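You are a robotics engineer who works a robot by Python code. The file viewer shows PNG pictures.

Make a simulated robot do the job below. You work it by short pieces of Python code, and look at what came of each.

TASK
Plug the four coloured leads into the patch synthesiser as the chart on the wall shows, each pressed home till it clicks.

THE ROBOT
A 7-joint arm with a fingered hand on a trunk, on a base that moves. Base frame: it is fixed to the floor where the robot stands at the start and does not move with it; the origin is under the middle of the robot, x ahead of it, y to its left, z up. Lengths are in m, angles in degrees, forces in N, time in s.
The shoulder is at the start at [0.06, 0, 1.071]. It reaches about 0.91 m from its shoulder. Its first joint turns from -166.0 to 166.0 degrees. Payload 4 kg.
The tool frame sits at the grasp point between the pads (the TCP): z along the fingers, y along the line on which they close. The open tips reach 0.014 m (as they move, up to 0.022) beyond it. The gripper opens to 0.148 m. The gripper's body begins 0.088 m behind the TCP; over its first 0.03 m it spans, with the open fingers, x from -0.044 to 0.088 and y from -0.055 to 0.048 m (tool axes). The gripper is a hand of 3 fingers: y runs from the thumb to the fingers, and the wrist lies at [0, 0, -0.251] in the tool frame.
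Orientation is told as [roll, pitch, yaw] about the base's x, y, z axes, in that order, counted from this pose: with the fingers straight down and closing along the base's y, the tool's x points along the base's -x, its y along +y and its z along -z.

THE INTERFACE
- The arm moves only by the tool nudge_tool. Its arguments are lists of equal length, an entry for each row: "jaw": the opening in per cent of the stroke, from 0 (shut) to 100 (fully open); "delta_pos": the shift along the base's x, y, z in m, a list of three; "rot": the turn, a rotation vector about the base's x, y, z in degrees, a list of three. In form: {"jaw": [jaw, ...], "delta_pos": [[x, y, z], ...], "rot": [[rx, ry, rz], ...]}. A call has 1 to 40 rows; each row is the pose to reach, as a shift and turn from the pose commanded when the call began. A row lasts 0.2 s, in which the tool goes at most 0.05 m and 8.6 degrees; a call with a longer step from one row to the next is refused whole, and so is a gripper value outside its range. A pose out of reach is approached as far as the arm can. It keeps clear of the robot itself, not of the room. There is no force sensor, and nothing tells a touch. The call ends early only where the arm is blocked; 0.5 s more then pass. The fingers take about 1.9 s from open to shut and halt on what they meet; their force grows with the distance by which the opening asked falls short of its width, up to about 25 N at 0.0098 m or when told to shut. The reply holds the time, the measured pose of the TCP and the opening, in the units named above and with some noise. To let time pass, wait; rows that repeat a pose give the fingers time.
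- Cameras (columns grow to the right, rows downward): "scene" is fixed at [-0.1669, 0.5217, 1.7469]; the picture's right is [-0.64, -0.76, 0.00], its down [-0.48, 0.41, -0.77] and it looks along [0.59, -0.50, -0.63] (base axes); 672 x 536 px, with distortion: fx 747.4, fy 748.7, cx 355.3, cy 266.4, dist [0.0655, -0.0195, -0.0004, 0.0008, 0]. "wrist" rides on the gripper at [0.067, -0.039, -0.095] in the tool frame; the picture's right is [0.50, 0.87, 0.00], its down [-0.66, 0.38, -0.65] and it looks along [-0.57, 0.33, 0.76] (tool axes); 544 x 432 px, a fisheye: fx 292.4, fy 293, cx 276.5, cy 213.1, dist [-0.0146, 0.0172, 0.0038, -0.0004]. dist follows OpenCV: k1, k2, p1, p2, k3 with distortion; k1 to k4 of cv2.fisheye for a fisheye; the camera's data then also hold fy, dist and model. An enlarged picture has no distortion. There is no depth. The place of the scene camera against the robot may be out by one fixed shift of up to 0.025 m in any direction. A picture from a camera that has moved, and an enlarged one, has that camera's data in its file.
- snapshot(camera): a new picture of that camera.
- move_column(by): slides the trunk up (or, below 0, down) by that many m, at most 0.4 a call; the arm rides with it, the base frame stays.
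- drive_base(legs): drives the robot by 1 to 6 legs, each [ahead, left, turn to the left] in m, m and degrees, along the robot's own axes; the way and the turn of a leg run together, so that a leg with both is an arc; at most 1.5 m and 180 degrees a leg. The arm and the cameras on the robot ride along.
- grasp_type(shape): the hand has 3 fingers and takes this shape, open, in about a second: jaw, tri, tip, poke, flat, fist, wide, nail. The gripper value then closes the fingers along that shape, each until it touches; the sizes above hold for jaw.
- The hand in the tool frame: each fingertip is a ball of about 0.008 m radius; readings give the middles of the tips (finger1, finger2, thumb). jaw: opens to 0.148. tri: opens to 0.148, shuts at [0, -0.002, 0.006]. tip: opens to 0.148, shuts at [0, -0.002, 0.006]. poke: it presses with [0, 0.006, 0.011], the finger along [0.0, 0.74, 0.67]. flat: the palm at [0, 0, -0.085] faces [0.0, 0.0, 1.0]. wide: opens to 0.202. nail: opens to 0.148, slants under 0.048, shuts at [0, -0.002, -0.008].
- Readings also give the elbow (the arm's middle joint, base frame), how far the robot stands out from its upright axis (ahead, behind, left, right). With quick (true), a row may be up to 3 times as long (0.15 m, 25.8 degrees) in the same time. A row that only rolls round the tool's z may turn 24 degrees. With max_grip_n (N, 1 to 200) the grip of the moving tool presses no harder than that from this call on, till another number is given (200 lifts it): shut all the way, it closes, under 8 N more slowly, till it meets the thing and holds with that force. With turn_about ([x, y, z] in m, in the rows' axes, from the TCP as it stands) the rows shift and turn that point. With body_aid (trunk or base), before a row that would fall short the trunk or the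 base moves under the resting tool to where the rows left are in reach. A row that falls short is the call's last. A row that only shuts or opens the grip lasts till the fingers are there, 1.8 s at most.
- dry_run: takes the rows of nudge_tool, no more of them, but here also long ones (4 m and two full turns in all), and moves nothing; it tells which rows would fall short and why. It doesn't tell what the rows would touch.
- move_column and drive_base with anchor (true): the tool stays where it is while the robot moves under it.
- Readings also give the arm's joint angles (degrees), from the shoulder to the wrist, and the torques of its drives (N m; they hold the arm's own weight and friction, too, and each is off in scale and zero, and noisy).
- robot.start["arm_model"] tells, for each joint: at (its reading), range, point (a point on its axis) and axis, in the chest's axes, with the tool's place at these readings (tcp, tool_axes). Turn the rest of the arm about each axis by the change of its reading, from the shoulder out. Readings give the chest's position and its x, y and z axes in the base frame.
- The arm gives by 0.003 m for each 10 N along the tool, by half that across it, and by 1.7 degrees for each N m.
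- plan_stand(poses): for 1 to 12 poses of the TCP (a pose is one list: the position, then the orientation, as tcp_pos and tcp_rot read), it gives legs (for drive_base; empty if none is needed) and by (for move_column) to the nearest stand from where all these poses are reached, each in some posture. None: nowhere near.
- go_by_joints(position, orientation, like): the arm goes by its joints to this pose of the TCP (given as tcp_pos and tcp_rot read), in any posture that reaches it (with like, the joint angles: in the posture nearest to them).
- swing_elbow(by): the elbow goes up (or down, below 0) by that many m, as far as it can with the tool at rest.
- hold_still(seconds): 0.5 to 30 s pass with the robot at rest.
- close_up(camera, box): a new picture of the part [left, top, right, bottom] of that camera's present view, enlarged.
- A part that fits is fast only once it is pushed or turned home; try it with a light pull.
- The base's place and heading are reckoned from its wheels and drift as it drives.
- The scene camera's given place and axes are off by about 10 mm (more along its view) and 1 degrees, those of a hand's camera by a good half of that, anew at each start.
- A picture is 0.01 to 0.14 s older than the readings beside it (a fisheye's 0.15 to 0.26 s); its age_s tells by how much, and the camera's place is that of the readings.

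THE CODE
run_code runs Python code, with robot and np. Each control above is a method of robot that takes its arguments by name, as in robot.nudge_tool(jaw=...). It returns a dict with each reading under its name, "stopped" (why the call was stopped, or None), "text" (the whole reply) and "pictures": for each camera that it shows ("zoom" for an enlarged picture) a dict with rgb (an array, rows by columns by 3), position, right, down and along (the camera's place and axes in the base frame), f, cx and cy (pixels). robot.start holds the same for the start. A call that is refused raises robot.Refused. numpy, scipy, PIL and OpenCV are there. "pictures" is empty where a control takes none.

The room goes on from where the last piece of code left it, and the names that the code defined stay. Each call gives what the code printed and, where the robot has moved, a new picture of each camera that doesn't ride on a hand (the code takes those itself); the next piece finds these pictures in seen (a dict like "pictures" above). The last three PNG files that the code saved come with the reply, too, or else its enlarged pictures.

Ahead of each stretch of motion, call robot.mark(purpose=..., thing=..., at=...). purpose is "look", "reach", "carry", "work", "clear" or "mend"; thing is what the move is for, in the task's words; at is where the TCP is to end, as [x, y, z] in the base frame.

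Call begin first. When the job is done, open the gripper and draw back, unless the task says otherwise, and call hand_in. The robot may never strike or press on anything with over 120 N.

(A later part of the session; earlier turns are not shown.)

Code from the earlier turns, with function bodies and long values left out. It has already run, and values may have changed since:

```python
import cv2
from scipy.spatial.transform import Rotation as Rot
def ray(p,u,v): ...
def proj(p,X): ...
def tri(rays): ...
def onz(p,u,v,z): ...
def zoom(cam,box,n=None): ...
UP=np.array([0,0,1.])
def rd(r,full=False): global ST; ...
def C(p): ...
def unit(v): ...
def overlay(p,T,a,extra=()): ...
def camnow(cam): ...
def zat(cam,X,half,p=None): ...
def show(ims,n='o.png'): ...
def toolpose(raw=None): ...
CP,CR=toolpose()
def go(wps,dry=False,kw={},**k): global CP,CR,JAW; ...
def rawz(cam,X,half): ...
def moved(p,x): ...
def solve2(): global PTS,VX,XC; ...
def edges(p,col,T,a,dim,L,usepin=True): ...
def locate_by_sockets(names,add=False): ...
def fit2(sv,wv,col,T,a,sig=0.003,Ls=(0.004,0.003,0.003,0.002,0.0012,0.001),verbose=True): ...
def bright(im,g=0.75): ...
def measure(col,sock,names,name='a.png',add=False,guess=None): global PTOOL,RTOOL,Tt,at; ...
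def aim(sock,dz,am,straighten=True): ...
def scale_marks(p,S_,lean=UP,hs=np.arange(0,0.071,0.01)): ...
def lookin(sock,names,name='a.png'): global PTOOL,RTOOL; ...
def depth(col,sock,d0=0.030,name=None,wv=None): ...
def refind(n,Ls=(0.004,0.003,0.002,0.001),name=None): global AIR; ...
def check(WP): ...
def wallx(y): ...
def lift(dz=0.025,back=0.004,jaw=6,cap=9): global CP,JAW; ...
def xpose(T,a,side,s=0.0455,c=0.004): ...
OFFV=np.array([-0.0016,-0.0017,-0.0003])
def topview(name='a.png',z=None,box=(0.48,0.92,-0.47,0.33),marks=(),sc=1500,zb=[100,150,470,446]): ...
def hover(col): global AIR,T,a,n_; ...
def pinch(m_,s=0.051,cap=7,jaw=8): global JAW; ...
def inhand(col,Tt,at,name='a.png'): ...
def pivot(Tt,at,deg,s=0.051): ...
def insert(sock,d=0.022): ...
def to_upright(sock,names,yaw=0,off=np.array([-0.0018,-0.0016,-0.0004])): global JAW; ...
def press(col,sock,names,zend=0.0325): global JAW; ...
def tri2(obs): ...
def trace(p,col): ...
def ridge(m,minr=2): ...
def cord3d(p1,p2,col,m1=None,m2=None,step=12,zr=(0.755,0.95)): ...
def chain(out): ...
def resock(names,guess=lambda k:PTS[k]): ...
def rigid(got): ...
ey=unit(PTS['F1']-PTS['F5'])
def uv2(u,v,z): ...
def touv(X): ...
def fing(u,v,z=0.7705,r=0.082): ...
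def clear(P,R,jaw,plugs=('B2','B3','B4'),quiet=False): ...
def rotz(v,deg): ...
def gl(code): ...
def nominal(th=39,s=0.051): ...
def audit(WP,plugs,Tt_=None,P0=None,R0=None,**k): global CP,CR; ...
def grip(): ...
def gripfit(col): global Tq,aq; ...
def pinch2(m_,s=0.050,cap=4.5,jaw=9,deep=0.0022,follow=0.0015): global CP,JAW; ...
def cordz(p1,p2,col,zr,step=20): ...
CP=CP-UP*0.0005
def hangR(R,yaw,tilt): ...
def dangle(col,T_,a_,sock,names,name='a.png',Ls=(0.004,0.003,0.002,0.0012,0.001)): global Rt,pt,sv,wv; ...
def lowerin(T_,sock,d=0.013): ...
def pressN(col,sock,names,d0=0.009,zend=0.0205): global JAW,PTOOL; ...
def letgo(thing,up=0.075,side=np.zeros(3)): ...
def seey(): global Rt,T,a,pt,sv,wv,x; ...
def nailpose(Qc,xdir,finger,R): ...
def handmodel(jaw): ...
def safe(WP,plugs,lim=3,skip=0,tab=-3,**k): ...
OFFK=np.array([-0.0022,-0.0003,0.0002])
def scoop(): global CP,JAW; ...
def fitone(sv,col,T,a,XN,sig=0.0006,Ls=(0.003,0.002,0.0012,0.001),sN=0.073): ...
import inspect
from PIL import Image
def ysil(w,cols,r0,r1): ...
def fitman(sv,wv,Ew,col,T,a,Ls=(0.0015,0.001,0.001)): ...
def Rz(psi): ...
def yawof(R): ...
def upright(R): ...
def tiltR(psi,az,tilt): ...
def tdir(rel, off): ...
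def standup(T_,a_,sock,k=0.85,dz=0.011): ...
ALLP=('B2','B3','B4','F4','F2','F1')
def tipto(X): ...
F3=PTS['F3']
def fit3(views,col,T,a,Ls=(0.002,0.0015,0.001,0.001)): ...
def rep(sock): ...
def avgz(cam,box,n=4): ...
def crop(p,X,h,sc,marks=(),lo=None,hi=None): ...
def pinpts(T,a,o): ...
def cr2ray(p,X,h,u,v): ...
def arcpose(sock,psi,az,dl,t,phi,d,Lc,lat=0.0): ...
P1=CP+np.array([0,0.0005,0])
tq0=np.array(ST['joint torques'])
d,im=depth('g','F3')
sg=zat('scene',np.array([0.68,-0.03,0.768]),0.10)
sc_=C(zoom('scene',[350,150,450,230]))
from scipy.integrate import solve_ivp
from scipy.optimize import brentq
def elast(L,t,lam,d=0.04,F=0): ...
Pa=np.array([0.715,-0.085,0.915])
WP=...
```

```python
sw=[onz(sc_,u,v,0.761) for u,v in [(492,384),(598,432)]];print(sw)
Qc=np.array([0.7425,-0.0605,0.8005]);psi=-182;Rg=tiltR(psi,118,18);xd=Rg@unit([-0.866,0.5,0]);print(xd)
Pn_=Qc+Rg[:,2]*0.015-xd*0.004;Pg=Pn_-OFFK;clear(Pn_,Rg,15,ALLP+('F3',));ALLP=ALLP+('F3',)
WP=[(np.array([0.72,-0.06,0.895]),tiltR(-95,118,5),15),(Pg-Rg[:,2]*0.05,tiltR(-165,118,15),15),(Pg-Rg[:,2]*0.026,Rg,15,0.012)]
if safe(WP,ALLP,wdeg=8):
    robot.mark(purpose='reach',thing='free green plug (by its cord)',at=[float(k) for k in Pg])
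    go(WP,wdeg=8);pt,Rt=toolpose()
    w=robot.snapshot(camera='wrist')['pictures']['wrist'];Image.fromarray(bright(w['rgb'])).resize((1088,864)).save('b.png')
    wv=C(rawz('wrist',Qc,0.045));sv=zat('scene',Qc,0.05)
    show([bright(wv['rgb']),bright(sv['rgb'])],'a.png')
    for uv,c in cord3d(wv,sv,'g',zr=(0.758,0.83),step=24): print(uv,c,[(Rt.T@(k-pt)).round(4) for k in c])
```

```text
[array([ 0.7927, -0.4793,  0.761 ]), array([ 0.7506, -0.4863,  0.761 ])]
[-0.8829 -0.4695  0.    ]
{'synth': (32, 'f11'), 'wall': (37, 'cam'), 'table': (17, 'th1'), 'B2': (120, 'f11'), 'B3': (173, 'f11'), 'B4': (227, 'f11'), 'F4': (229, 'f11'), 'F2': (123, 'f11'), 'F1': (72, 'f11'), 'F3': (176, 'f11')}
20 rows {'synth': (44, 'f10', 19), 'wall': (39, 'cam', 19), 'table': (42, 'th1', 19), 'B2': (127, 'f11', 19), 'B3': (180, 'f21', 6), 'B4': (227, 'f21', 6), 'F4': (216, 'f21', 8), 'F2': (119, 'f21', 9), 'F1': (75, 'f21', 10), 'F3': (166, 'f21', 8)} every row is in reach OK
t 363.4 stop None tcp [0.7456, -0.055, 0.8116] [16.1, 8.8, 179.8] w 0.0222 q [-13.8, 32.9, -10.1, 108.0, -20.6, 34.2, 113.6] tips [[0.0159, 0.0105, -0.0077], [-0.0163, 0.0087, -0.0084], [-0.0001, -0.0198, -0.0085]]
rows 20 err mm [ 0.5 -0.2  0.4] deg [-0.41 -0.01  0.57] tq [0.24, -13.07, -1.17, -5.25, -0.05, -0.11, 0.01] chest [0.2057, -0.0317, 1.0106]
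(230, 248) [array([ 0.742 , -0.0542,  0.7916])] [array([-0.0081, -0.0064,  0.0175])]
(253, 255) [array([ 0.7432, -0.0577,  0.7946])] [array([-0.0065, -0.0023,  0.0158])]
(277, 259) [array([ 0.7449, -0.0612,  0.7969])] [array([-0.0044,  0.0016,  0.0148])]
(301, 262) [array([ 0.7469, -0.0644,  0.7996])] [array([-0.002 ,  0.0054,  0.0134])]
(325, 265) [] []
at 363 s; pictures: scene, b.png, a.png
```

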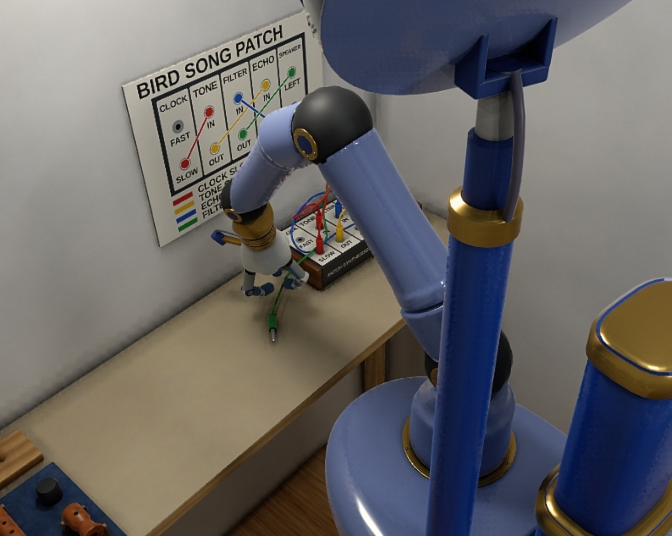

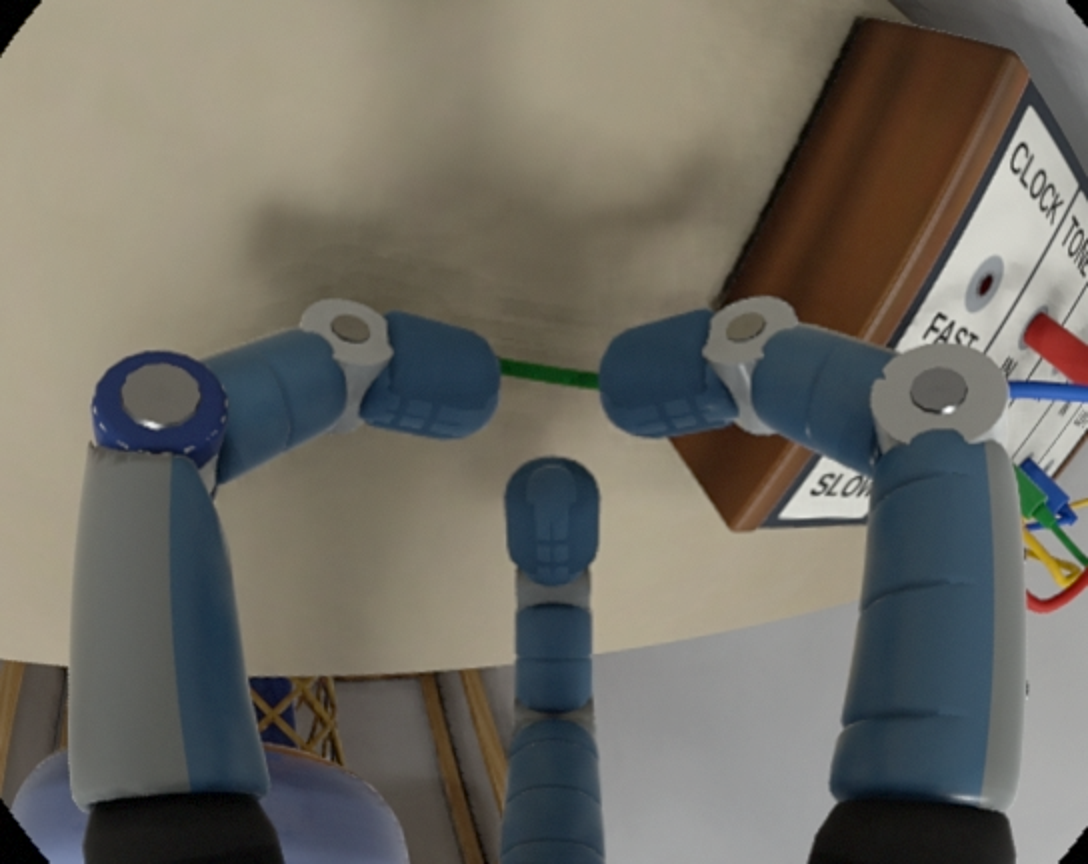

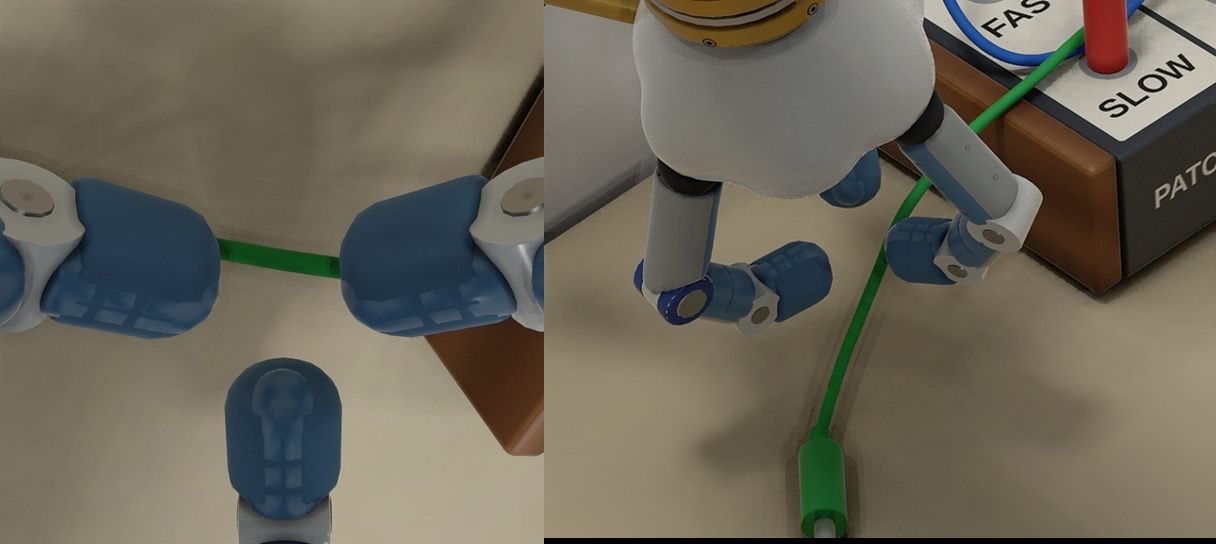

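```python
Pg=CP+CR[:,2]*0.030
WP=[(Pg,CR,15,0.008)]
if safe(WP,ALLP):
    robot.mark(purpose='reach',thing='free green plug (by its cord)',at=[float(k) for k in Pg])
    go(WP);scoop()
    robot.mark(purpose='carry',thing='green plug to SPEAKER LEFT',at=[float(k) for k in CP+UP*0.045])
    go([(CP+UP*0.008,CR,1,0.004),(CP+UP*0.045,CR,1,0.012)]);grip()
    wv=C(zoom('wrist',[170,100,380,310]));sv=zat('scene',Qc+UP*0.01,0.07)
    show([bright(wv['rgb']),bright(sv['rgb'])],'a.png')
```

```text
5 rows {'synth': (29, 'f11', 4), 'wall': (36, 'cam', 3), 'table': (13, 'th1', 4), 'B2': (118, 'f11', 4), 'B3': (172, 'f11', 4), 'B4': (225, 'f11', 4), 'F4': (227, 'f11', 4), 'F2': (122, 'f11', 3), 'F1': (71, 'f11', 4), 'F3': (174, 'f11', 4)} every row is in reach OK
t 364.7 stop None tcp [0.749, -0.065, 0.7816] [16.1, 8.8, 179.8] w 0.0222 q [-13.1, 36.9, -10.8, 107.5, -20.7, 30.4, 113.6] tips [[0.0159, 0.0105, -0.0077], [-0.0163, 0.0087, -0.0084], [-0.0001, -0.0198, -0.0085]]
rows 5 err mm [ 0.2 -0.2 -0.7] deg [-0.29  0.13  0.55] tq [0.04, -14.39, -1.62, -4.32, -0.16, -0.1, 0.06] chest [0.2057, -0.0317, 1.0106]
t 366.4 stop None tcp [0.749, -0.0649, 0.7813] [16.1, 8.8, 179.9] w 0.0 q [-13.2, 37.0, -10.8, 107.5, -20.7, 30.4, 113.7] tips [[0.0064, 0.004, -0.0046], [-0.0066, 0.0039, -0.0049], [0.0002, -0.0072, -0.0062]]
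w 0.0000 r [7.5 7.7 7.2] L 13.1 offset -0.1
t 368.4 stop None tcp [0.7506, -0.0644, 0.8278] [16.1, 8.9, 179.9] w 0.0 q [-12.7, 31.5, -10.2, 106.8, -19.5, 36.2, 110.8] tips [[0.0055, 0.0044, -0.006], [-0.0065, 0.0031, -0.0043], [0.0, -0.0069, -0.006]]
rows 7 err mm [ 0.4 -0.3  0.9] deg [-0.29  0.02  0.61] tq [-0.12, -13.24, -1.2, -5.36, -0.2, -0.01, 0.07] chest [0.2057, -0.0317, 1.0106]
w 0.0000 r [7.  7.2 6.9] L 12.0 offset 0.0
at 369 s; pictures: scene, a.png
```

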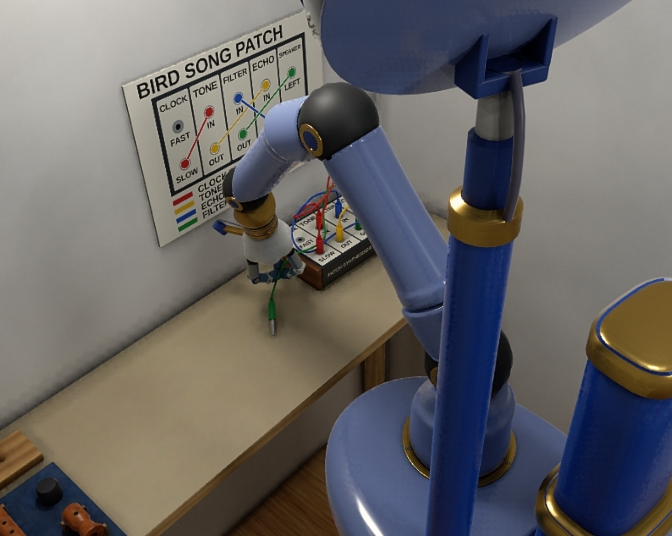

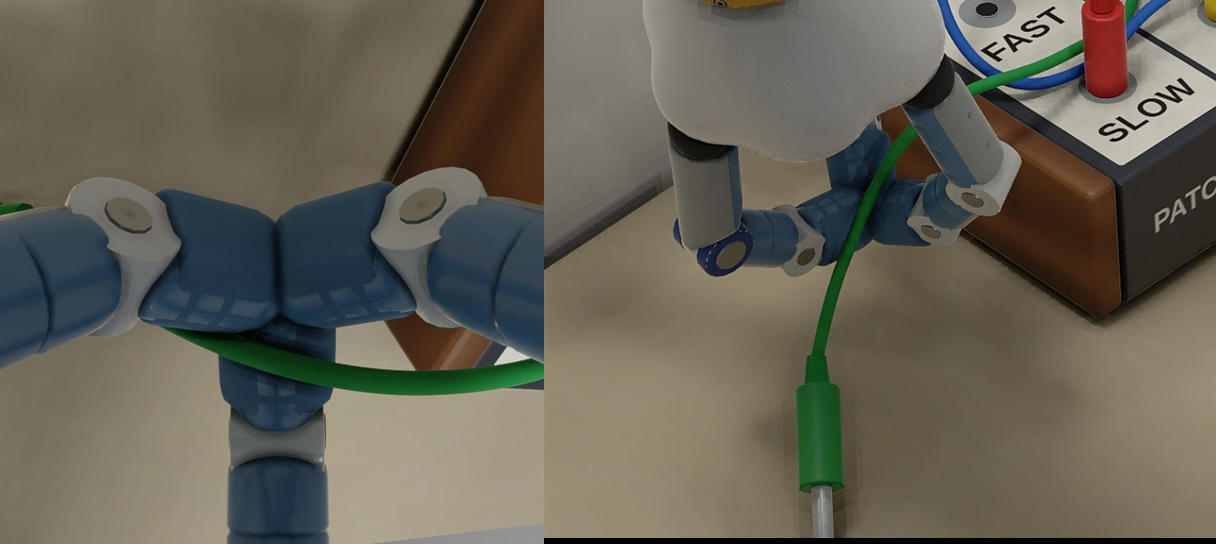

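```python
def sidew(P,R,jaw):
    nm,S=handmodel(jaw);X=P+S[:,:3]@R.T;d=(X[:,1]-(-0.4793+0.166*(X[:,0]-0.7927)))*0.986-S[:,3];return round(d.min()*1e3),nm[d.argmin()]
WP=[(np.array([0.742,-0.058,0.90]),tiltR(-180,118,10),1,0.018),(np.array([0.73,-0.07,1.075]),Rz(-165),1,0.028)]
if safe(WP,ALLP):
    robot.mark(purpose='carry',thing='green plug to SPEAKER LEFT',at=[float(k) for k in WP[-1][0]])
    go(WP);grip()
    w=robot.snapshot(camera='wrist')['pictures']['wrist'];Image.fromarray(bright(w['rgb'])).resize((1088,864)).save('b.png')
    sv=zat('scene',np.array([0.75,-0.15,0.94]),0.2);Image.fromarray(bright(sv['rgb'])).save('a.png')
```

```text
11 rows {'synth': (51, 'f10', 0), 'wall': (37, 'cam', 0), 'table': (67, 'th1', 0), 'B2': (124, 'f11', 0), 'B3': (177, 'f11', 0), 'B4': (230, 'f11', 0), 'F4': (231, 'f11', 0), 'F2': (126, 'f11', 0), 'F1': (74, 'f11', 0), 'F3': (178, 'f11', 0)} every row is in reach OK
t 371.2 stop None tcp [0.7287, -0.0699, 1.0763] [0.4, 0.2, -164.4] w 0.0 q [4.0, 17.9, -0.9, 77.4, 0.0, 84.4, 69.4] tips [[0.0055, 0.0044, -0.006], [-0.0065, 0.0031, -0.0043], [0.0, -0.0069, -0.006]]
rows 11 err mm [ 1.4 -0.5  0.1] deg [-0.24 -0.24  0.65] tq [-0.06, -12.01, -0.51, -6.7, 0.0, 0.13, 0.07] chest [0.2057, -0.0317, 1.0106]
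w 0.0000 r [7.  7.2 6.9] L 12.0 offset 0.0
at 372 s; pictures: scene, b.png, a.png
```

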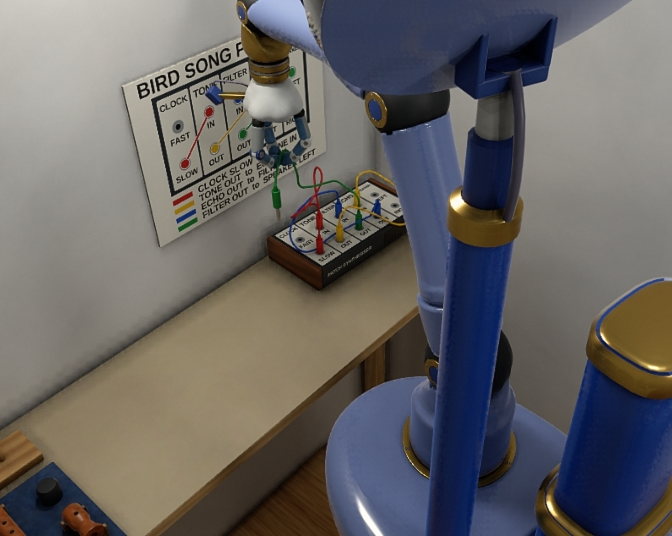

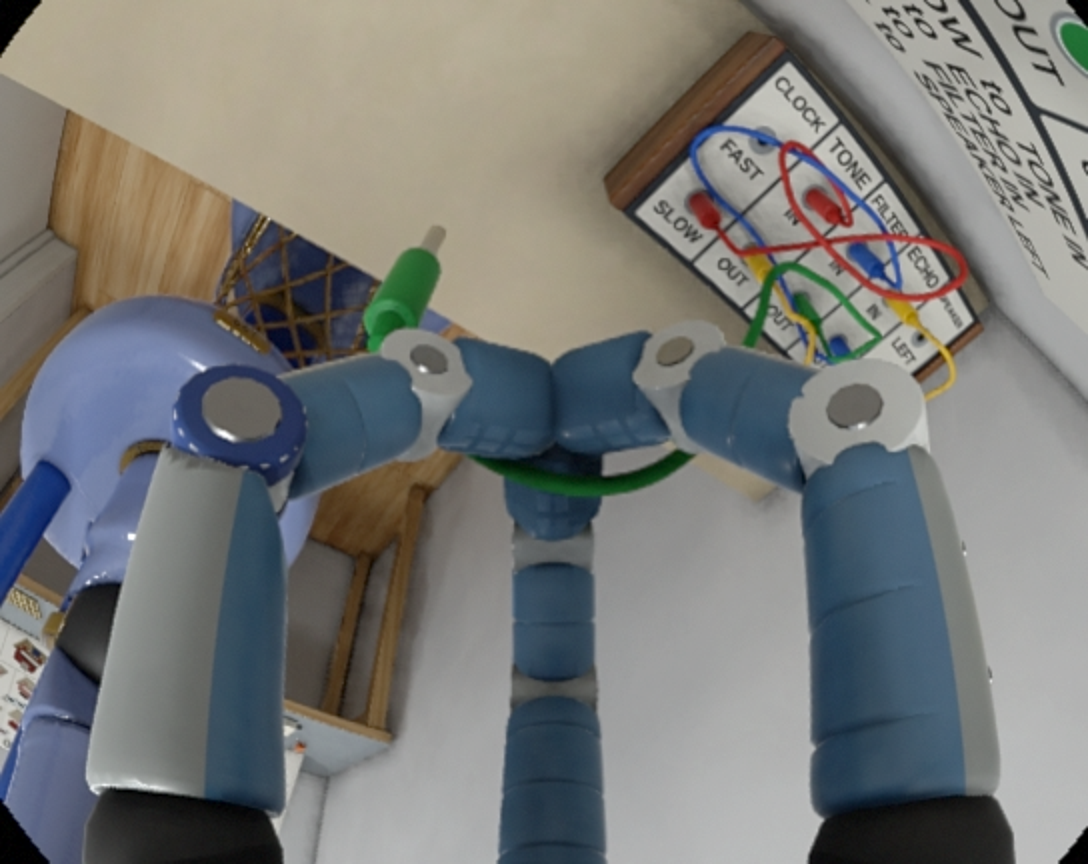

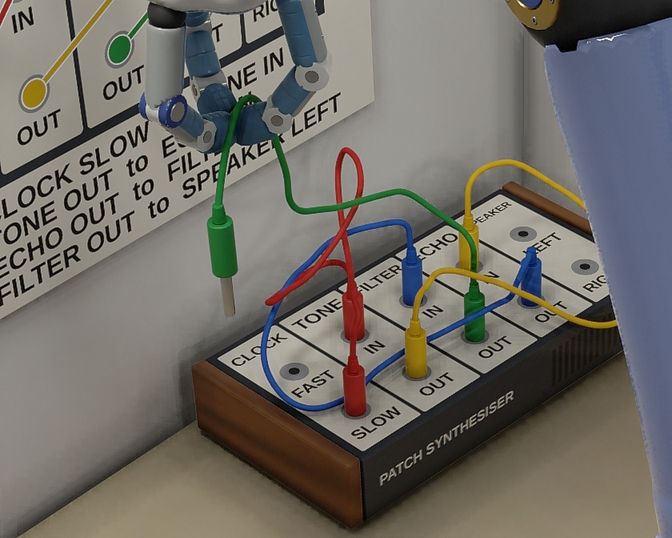

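```python
AIR=True
try: x,raw=locate_by_sockets(['B1','B5'])
except Exception as e: x=np.zeros(6);raw=robot.snapshot(camera='wrist')['pictures']['wrist']
pt,Rt=toolpose(moved(raw,x));wf=moved(C(raw),x)
Tt,e=tri([ray(wf,219,114),ray(sv,230,316)]);Nn,e2=tri([ray(wf,188,173),ray(sv,218,205)]);print(Tt,e,Nn,e2,np.linalg.norm(Tt-Nn))
sv2=zat('scene',(Tt+Nn)/2,0.04);wv=moved(C(zoom('wrist',[155,100,245,190])),x)
T_,a_,sh=fit2(sv2,wv,'g',Tt,unit(Tt-Nn),sig=0.0005,Ls=(0.003,0.002,0.0015,0.001))
Tt_=Rt.T@(T_-pt);at_=Rt.T@a_;d=T_-pt
print('T-tcp',d,'az',np.degrees(np.arctan2(d[1],d[0])),'lean az',np.degrees(np.arctan2(a_[1],a_[0])),'lean',np.degrees(np.arccos(-a_[2])),Tt_)
show([bright(overlay(wv,T_,a_,[])),bright(overlay(sv2,T_,a_,[]))],'a.png')
```

```text
sockets [('B1', 0.86), ('B5', 0.79)] shift [-1.6  0.9  0.4] [-0.05  0.25  0.04] res mm 0.02
[ 0.7025 -0.0423  0.9828] [np.float64(0.0004158222167766306), np.float64(0.00041582221677660447)] [ 0.701  -0.0406  1.0564] [np.float64(0.0004831212156995976), np.float64(0.0004831212156995002)] 0.07357367952055108
g T [ 0.702  -0.0413  0.9841] a [ 0.0011  0.     -1.    ] shift [ 0.1 -0.   0.1] n [[28, 20, 24, 11], [24, 15, 16, 11]] med 0.29
T-tcp [-0.0273  0.0283 -0.0915] az 133.96283205951775 lean az 0.96374216512876 lean 0.06470822474617041 [-0.0184 -0.035   0.0914]
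at 373 s; pictures: a.png
```

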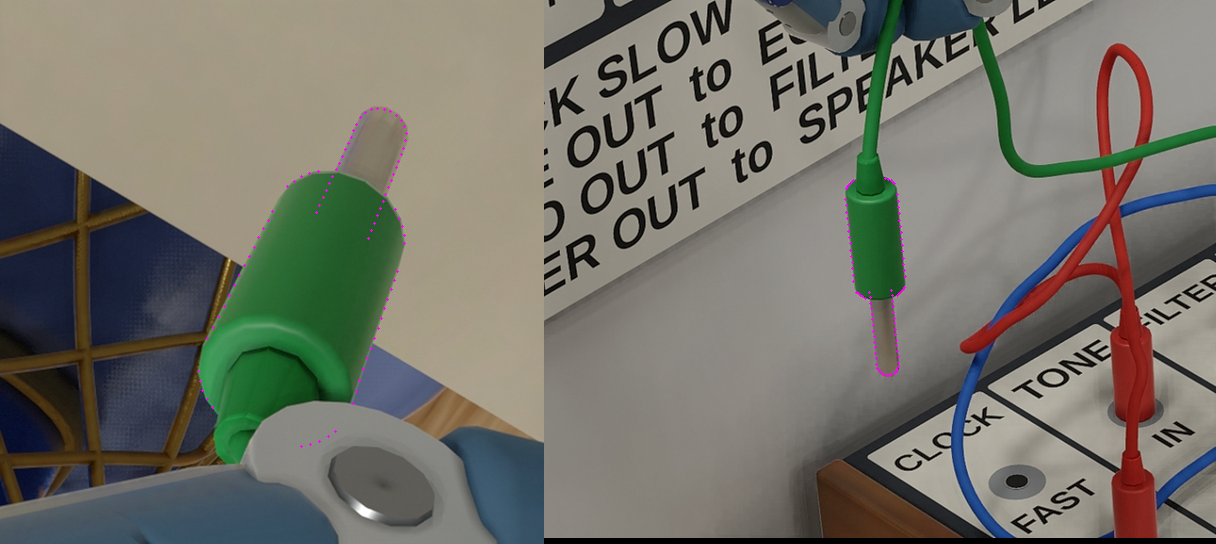

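```python
B5=PTS['B5'];Rf=Rz(20);Pf=B5+UP*0.045-Rf@Tt_-OFFV;print(Pf,sidew(Pf,Rf,1))
WP=[(np.array([0.645,-0.16,1.06]),Rz(-115),1),(np.array([0.635,-0.27,1.04]),Rz(-65),1),(np.array([0.70,-0.345,1.02]),Rz(-18),1),(Pf+np.array([-0.012,0,0.05]),Rz(14),1,0.025),(Pf,Rf,1,0.015)]
audit(WP,ALLP,Tt_=Tt_)
print([sidew(w_[0],w_[1],1) for w_ in WP])
if safe(WP,ALLP):
    robot.mark(purpose='carry',thing='green plug to SPEAKER LEFT',at=[float(k) for k in Pf])
    go(WP);grip();print(ST['elbow'])
    w=robot.snapshot(camera='wrist')['pictures']['wrist'];Image.fromarray(bright(w['rgb'])).resize((1088,864)).save('b.png')
    sv=zat('scene',B5+UP*0.04+ey*0.03,0.12);Image.fromarray(bright(sv['rgb'])).save('a.png')
```

```text
[ 0.812  -0.3488  0.9529] (51, 'cam')
1 tcp [ 0.709 -0.085  1.073] tip uvz [-0.074  0.115  0.981]
3 tcp [ 0.677 -0.11   1.068] tip uvz [-0.114  0.084  0.977]
5 tcp [ 0.654 -0.138  1.064] tip uvz [-0.143  0.049  0.972]
7 tcp [ 0.644 -0.167  1.059] tip uvz [-0.157  0.011  0.967]
9 tcp [ 0.639 -0.2    1.053] tip uvz [-0.163 -0.032  0.962]
11 tcp [ 0.636 -0.234  1.047] tip uvz [-0.165 -0.075  0.956]
13 tcp [ 0.635 -0.266  1.041] tip uvz [-0.163 -0.114  0.95 ]
15 tcp [ 0.642 -0.295  1.035] tip uvz [-0.151 -0.151  0.943]
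17 tcp [ 0.662 -0.324  1.029] tip uvz [-0.124 -0.185  0.937]
19 tcp [ 0.691 -0.343  1.022] tip uvz [-0.087 -0.208  0.931]
21 tcp [ 0.731 -0.347  1.016] tip uvz [-0.038 -0.214  0.924]
23 tcp [ 0.786 -0.349  1.008] tip uvz [ 0.027 -0.217  0.917]
25 tcp [ 0.806 -0.349  0.992] tip uvz [ 0.052 -0.216  0.901]
27 tcp [ 0.812 -0.349  0.961] tip uvz [ 0.059 -0.215  0.87 ]
29 rows {'synth': (136, 'f10', 28), 'wall': (50, 'f21', 27), 'table': (195, 'f11', 28), 'B2': (139, 'f20', 28), 'B3': (106, 'f20', 28), 'B4': (93, 'f20', 28), 'F4': (94, 'f10', 28), 'F2': (148, 'f20', 28), 'F1': (188, 'f20', 28), 'F3': (113, 'f10', 28)}
[(274, 'f21'), (183, 'f21'), (88, 'th1'), (60, 'cam'), (51, 'cam')]
29 rows {'synth': (136, 'f10', 28), 'wall': (51, 'f21', 27), 'table': (195, 'f11', 28), 'B2': (139, 'f20', 28), 'B3': (107, 'f20', 28), 'B4': (93, 'f20', 28), 'F4': (94, 'f10', 28), 'F2': (148, 'f20', 28), 'F1': (188, 'f20', 28), 'F3': (113, 'f10', 28)} would fall short: row 25, 26, 27, 28, 29 (row 25: the arm is stretched; short by 0.005 m and 2.0 degrees; another posture of the arm reaches the last pose; with body_aid the robot looks for a place from which the rows are in reach) NOT OK
at 373 s; pictures: scene
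```

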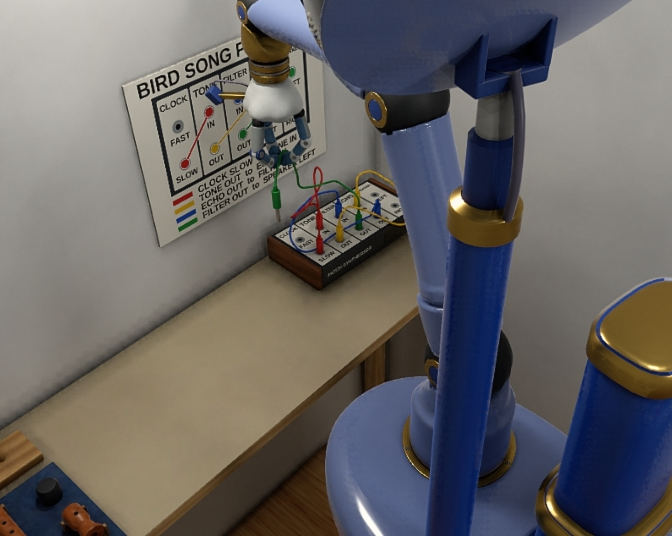

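```python
print(ST['text'])
def pose6(P,psi): return [float(k) for k in P]+[0,0,float(psi)]
poses=[pose6(Pf+np.array([-0.012,0,0.05]),14),pose6(Pf,20),pose6(B5+UP*0.11,20),pose6(B5+UP*0.02,20)]
r=robot.plan_stand(poses=poses);print(r['text'] if isinstance(r,dict) else r)
z1=C(zoom('scene',[300,300,600,536]));Image.fromarray(bright(z1['rgb'])).save('a.png')
z2=moved(C(zoom('wrist',[0,60,240,300])),x);Image.fromarray(bright(z2['rgb'])).save('b.png')
```

```text
time_s: 371.2
tcp_pos: [0.7287, -0.0699, 1.0763]
tcp_rot: [0.4, 0.2, -164.4]
width: 0.0
shape: nail
fingertips: [[0.0055, 0.0044, -0.006], [-0.0065, 0.0031, -0.0043], [0.0, -0.0069, -0.006]]
joint angles: [4.0, 17.9, -0.9, 77.4, 0.0, 84.4, 69.4]
joint torques: [-0.06, -12.01, -0.51, -6.7, 0.0, 0.13, 0.07]
elbow: [0.4062, -0.0403, 1.322]
joints allow a turn about the tool's z of: [110.0, -280.0]
trunk travel left (down, up): [-0.447, 0.143]
robot x, y, heading: [0.2064, -0.0309, -0.1]
stands out: [0.604, 0.34, 0.323, 0.29]
chest position: [0.2057, -0.0317, 1.0106]
chest axes: [[1.0, -0.001, -0.0001], [0.001, 1.0, 0.0], [0.0001, 0.0, 1.0]]
legs: [[0.15, -0.075, 0.0]]
by: 0.1
at 373 s; pictures: scene, a.png, b.png
```

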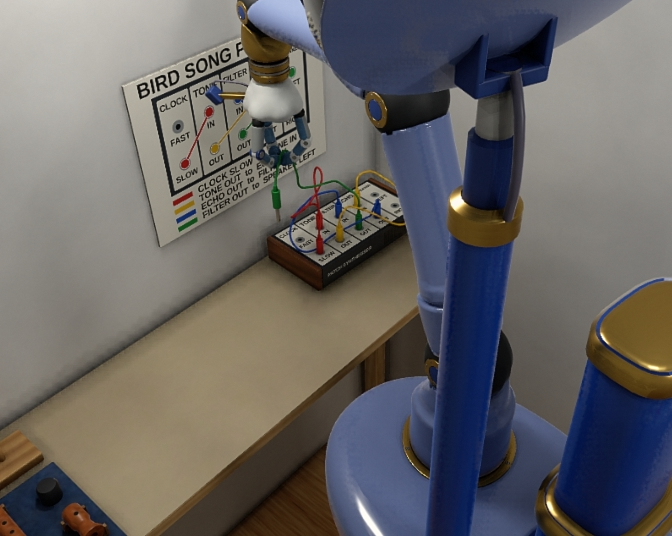

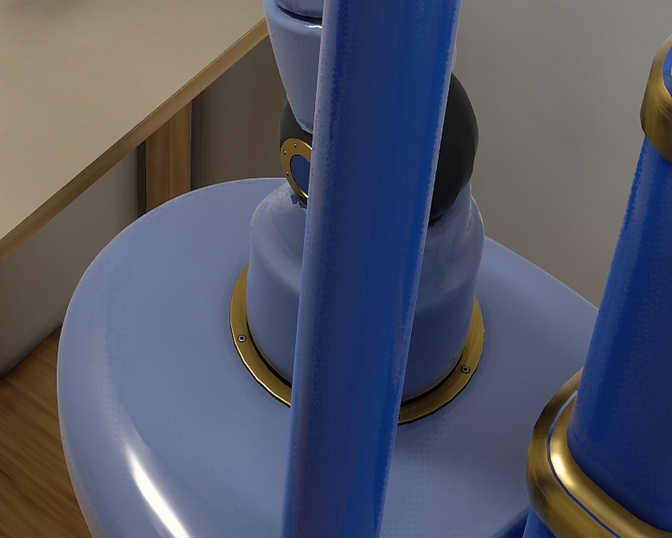

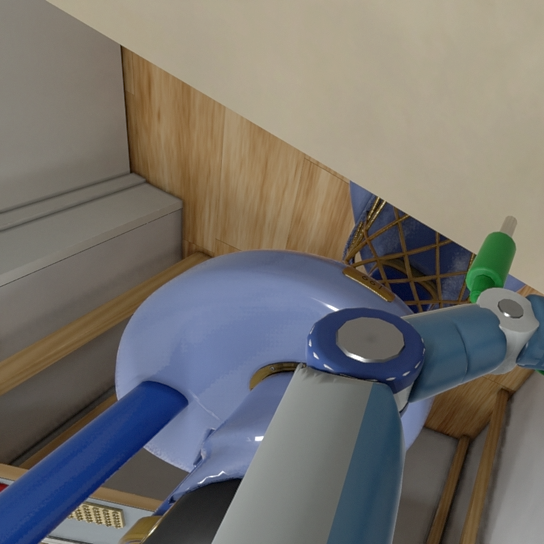

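```python
pS=camnow('scene');print([onz(pS,u,v,0.80).round(3) for u,v in [(326,460),(345,405),(400,379)]])
WP=[(np.array([0.665,-0.115,1.07]),Rz(-130),1),(np.array([0.625,-0.16,1.055]),Rz(-92),1)]
if safe(WP,ALLP):
    robot.mark(purpose='carry',thing='green plug to SPEAKER LEFT',at=[float(k) for k in Pf])
    go(WP);b0=np.array(ST['robot x, y, heading']);p0_,R0_=toolpose()
    r=rd(robot.drive_base(legs=[[0.03,-0.11,0]]));print(r['text'])
    b1_=np.array(r['robot x, y, heading']);Rb=Rot.from_euler('z',b1_[2]-b0[2],degrees=True).as_matrix()
    CP=Rb@(CP-np.r_[b0[:2],0])+np.r_[b1_[:2],0];CR=Rb@CR;p1_,R1_=toolpose();print(CP,p1_-CP,yawof(CR),yawof(R1_))
    w=robot.snapshot(camera='wrist')['pictures']['wrist'];Image.fromarray(bright(w['rgb'])).resize((1088,864)).save('b.png')
```

```text
[array([0.388, 0.116, 0.8  ]), array([0.449, 0.029, 0.8  ]), array([ 0.432, -0.073,  0.8  ])]
11 rows {'synth': (253, 'f10', 9), 'wall': (69, 'cam', 0), 'table': (297, 'f11', 10), 'B2': (261, 'f10', 0), 'B3': (281, 'f20', 10), 'B4': (302, 'f21', 10), 'F4': (274, 'f21', 10), 'F2': (234, 'f20', 10), 'F1': (228, 'f10', 3), 'F3': (249, 'f20', 10)} every row is in reach OK
t 375.9 stop None tcp [0.6229, -0.1595, 1.0549] [0.2, -0.1, -91.6] w 0.0 q [18.0, 3.4, -2.0, 99.9, 0.1, 76.5, -18.5] tips [[0.0055, 0.0044, -0.006], [-0.0065, 0.0031, -0.0043], [0.0, -0.0069, -0.006]]
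rows 11 err mm [-1.8  0.6  0.4] deg [-0.03 -0.18  0.4 ] tq [0.36, -8.53, -0.38, -6.21, 0.13, -0.03, 0.01] chest [0.2055, -0.0316, 1.0106]
t 377.6 stop None tcp [0.6537, -0.2701, 1.0554] [0.1, -0.1, -91.8] w 0.0 q [18.0, 3.4, -2.0, 99.9, 0.1, 76.5, -18.3] tips [[0.0055, 0.0044, -0.006], [-0.0065, 0.0031, -0.0043], [0.0, -0.0069, -0.006]]
time_s: 377.6
tcp_pos: [0.6537, -0.2701, 1.0554]
tcp_rot: [0.1, -0.1, -91.8]
width: 0.0
shape: nail
fingertips: [[0.0055, 0.0044, -0.006], [-0.0065, 0.0031, -0.0043], [0.0, -0.0069, -0.006]]
joint angles: [18.0, 3.4, -2.0, 99.9, 0.1, 76.5, -18.3]
joint torques: [0.09, -8.51, -0.31, -6.53, 0.02, 0.06, 0.01]
elbow: [0.3493, -0.1569, 1.3435]
trunk travel left (down, up): [-0.447, 0.143]
robot x, y, heading: [0.2389, -0.1398, -0.2]
stands out: [0.467, 0.35, 0.322, 0.323]
chest position: [0.2357, -0.1402, 1.0115]
chest axes: [[1.0, -0.0015, -0.0002], [0.0015, 1.0, 0.0001], [0.0002, -0.0001, 1.0]]
[ 0.6572 -0.2696  1.055 ] [-0.0029  0.003  -0.0001] -92.1 -91.74935732603957
at 378 s; pictures: scene, b.png
```

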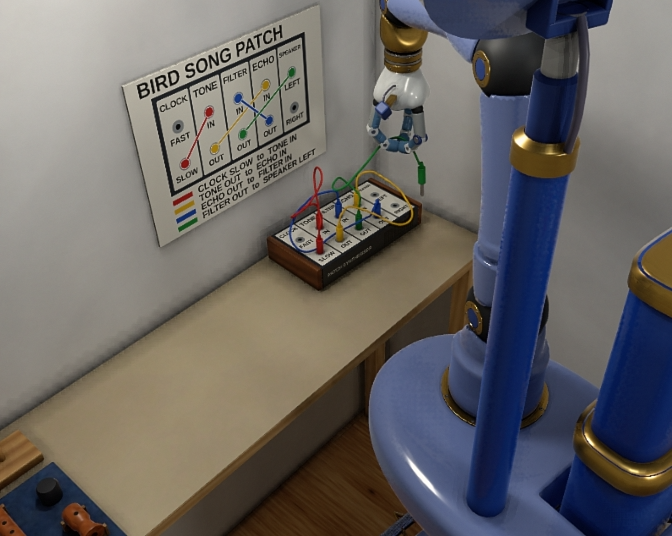

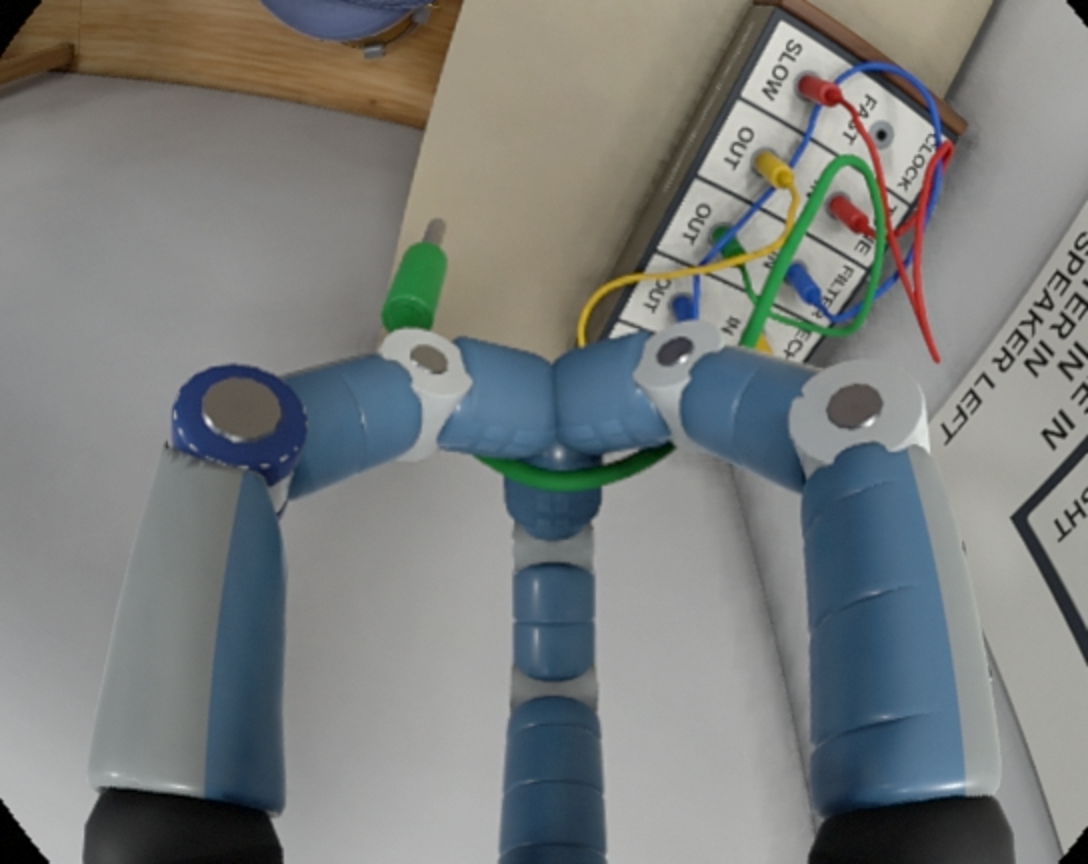

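```python
CP=np.array([0.6552,-0.2686,1.055]);CR=Rz(-92.05)
WP=[(np.array([0.70,-0.33,1.035]),Rz(-42),1),(Pf+np.array([-0.015,0,0.055]),Rz(12),1,0.025),(Pf,Rf,1,0.015)]
if safe(WP,ALLP):
    robot.mark(purpose='carry',thing='green plug to SPEAKER LEFT',at=[float(k) for k in Pf])
    go(WP);grip();print(ST['elbow'])
    w=robot.snapshot(camera='wrist')['pictures']['wrist'];Image.fromarray(bright(w['rgb'])).resize((1088,864)).save('b.png')
    sv=zat('scene',B5+UP*0.04+ey*0.03,0.12);Image.fromarray(bright(sv['rgb'])).save('a.png')
```

```text
19 rows {'synth': (136, 'f10', 18), 'wall': (52, 'f21', 17), 'table': (195, 'f11', 18), 'B2': (139, 'f20', 18), 'B3': (107, 'f20', 18), 'B4': (93, 'f20', 18), 'F4': (94, 'f10', 18), 'F2': (148, 'f20', 18), 'F1': (188, 'f20', 18), 'F3': (113, 'f10', 18)} every row is in reach OK
t 384.9 stop None tcp [0.8119, -0.3494, 0.9551] [0.4, -0.2, 20.2] w 0.0 q [28.2, 38.0, 10.2, 67.7, -6.0, 74.8, -128.9] tips [[0.0055, 0.0044, -0.006], [-0.0065, 0.0031, -0.0043], [0.0, -0.0069, -0.006]]
rows 19 err mm [-0.8 -0.6  1.7] deg [ 0.49 -0.03  0.18] tq [0.21, -16.34, 0.6, -6.23, 0.05, 0.03, -0.02] chest [0.2355, -0.1397, 1.0115]
w 0.0000 r [7.  7.2 6.9] L 12.0 offset 0.0
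[0.5045, -0.2471, 1.2548]
at 386 s; pictures: scene, b.png, a.png
```

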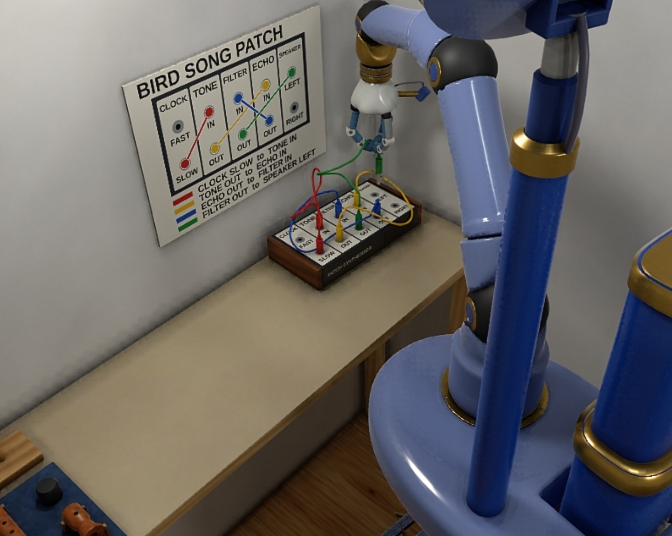

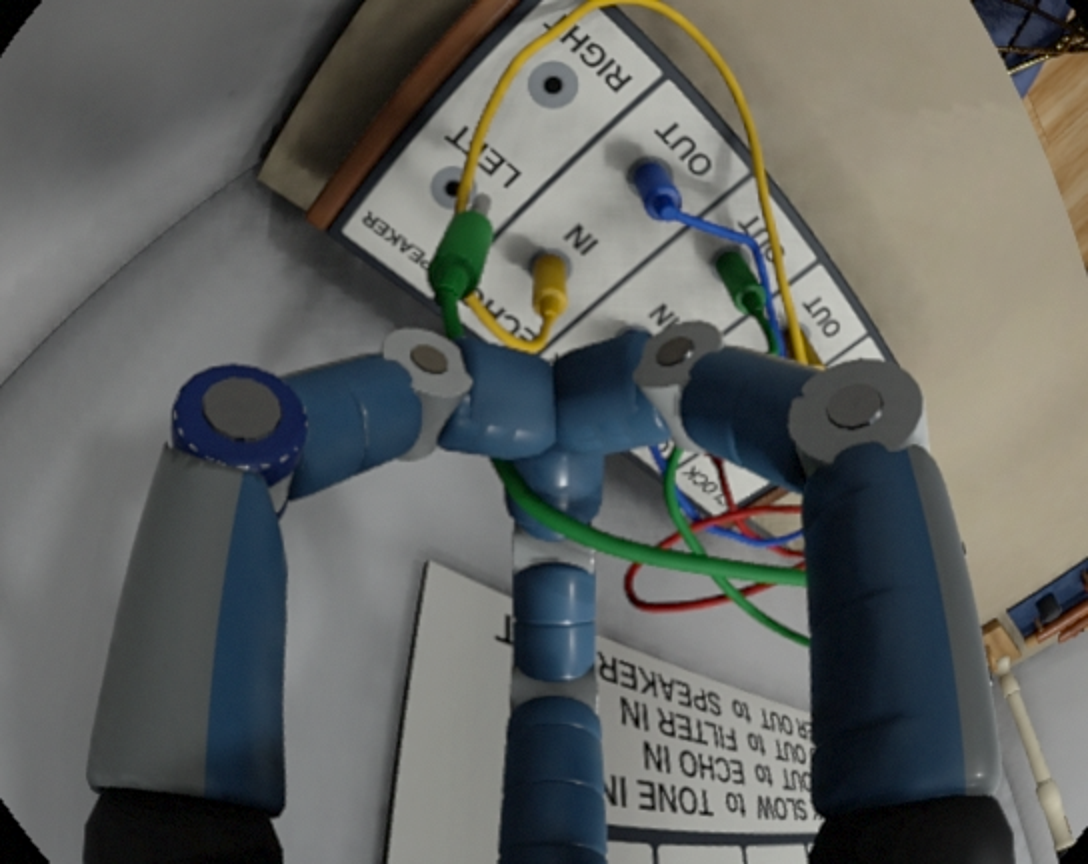

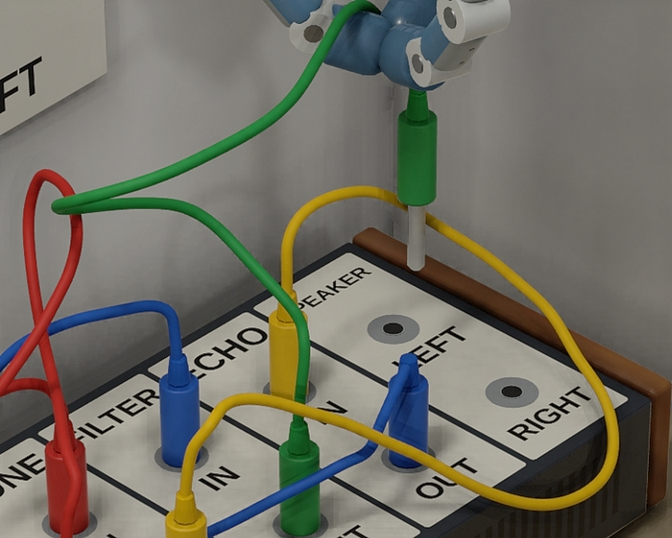

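```python
src=inspect.getsource(locate_by_sockets).replace('def locate_by_sockets(names,add=False):','def loc2(names,x0,sg=(0.0015,0.25),add=False):').replace('w_=C(raw);obs=[]','w0=C(raw);w_=moved(w0,x0);obs=[]').replace("q=C(z_)","q=moved(C(z_),x0)").replace("x[:3]/0.0015,x[3:]/np.radians(0.25)","x[:3]/sg[0],x[3:]/np.radians(sg[1])").replace("return f.x,raw","return f.x+x0,raw")
exec(src)
x,raw=loc2(['F5','B5','B1'],np.zeros(6),(0.004,0.3));print(x)
pt,Rt=toolpose(moved(raw,x));wf=moved(C(raw),x);print('true-cmd',pt-CP)
im=bright(raw['rgb']).copy()
for n in ['F5','B5','F4','B4','F3']:
    u,v=proj(wf,PTS[n])[0];cv2.circle(im,(int(round(u)),int(round(v))),1,(255,0,255),-1)
Image.fromarray(im).resize((1088,864)).save('b.png')
Tt,e=tri([ray(wf,241.5,98),ray(sv,416,270)]);Nn,e2=tri([ray(wf,225,150),ray(sv,418,92)]);print(Tt,e,Nn,e2,np.linalg.norm(Tt-Nn))
sv2=zat('scene',(Tt+Nn)/2-UP*0.015,0.04);wv=moved(C(zoom('wrist',[180,60,290,170])),x)
T_,a_,sh=fit2(sv2,wv,'g',Tt,unit(Tt-Nn),sig=0.0005,Ls=(0.003,0.002,0.0015,0.001));rep('B5')
for uv,c in cord3d(wv,sv2,'y',zr=(0.83,0.93),step=24): print(uv,[((k-B5)*1e3).round(1) for k in c])
show([bright(overlay(wv,T_,a_,[B5])),bright(overlay(sv2,T_,a_,[B5]))],'a.png')
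```

```text
sockets [('F5', 1.0), ('B5', 0.69)] shift [-1.3 -1.6 -0.8] [-0.04  0.03  0.06] res mm 0.01
[-0.0013 -0.0016 -0.0008 -0.0007  0.0005  0.0011]
true-cmd [-0.0021 -0.0022  0.0008]
[ 0.8222 -0.3725  0.8522] [np.float64(0.00010856234736516024), np.float64(0.00010856234736527501)] [ 0.8223 -0.3723  0.9258] [np.float64(0.00047050432118729264), np.float64(0.00047050432118747853)] 0.07355930019762533
g T [ 0.822  -0.3725  0.8532] a [-0.0202  0.0117 -0.9997] shift [ 0.  -0.3  0.3] n [[28, 20, 21, 10], [28, 20, 10, 11]] med 0.36
tip-sock [-17.7   4.6  36.9] az 150 lean 1.3 N-tcp [ 0.0136 -0.0223 -0.0276]
(327, 0) [array([-41., -16.,  39.])]
(320, 23) [array([-38.6, -14.8,  40.5])]
(313, 46) [array([-36.2, -13.6,  42.3])]
(306, 69) [array([-33.7, -12.3,  44.1])]
(301, 93) []
(296, 117) [array([-29. ,  -9.3,  46.8])]
(291, 141) [array([-26.6,  -7.8,  48.4])]
(286, 165) [array([-24.2,  -6.2,  49.9])]
(284, 189) []
(484, 375) []
(484, 399) []
(488, 423) []
(467, 439) [array([-27.3,  29.4,  83.2]), array([-4.5, 55.4, 17.8])]
(488, 452) [array([-28.8,  31.9,  85.3]), array([-8.1, 57.5, 24.4])]
(303, 454) [array([-2.2, 21.1, 68.9]), array([18.3, 34.5, 25.4])]
(430, 472) [array([-19.2,  30.8,  81.1]), array([-1.7, 48.6, 36.6]), array([ 1.3, 51.6, 29. ])]
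(314, 476) [array([-0.5, 24.9, 68.4]), array([16.4, 36.6, 33.2])]
(481, 476) [array([-25.9,  33.9,  85.6]), array([-7.1, 56.5, 33.5])]
(329, 495) [array([-0.3, 28.4, 69. ]), array([13.4, 38.5, 40.9])]
(471, 498) [array([-22.2,  36. ,  84.7])]
(345, 513) [array([ 0.1, 32.2, 69.3]), array([10.8, 40.6, 47.2])]
(460, 520) [array([-18.1,  38.4,  83. ]), array([-4.6, 53.6, 49.8])]
(362, 530) [array([ 0.5, 36.3, 68.8]), array([ 7.9, 42.5, 53.6])]
(383, 543) [array([-0.3, 40.2, 68.8]), array([ 3.9, 44. , 59.9])]
(449, 543) [array([-13.3,  41.5,  80.4]), array([-3.3, 52.3, 57.5])]
at 386 s; pictures: b.png, a.png
```

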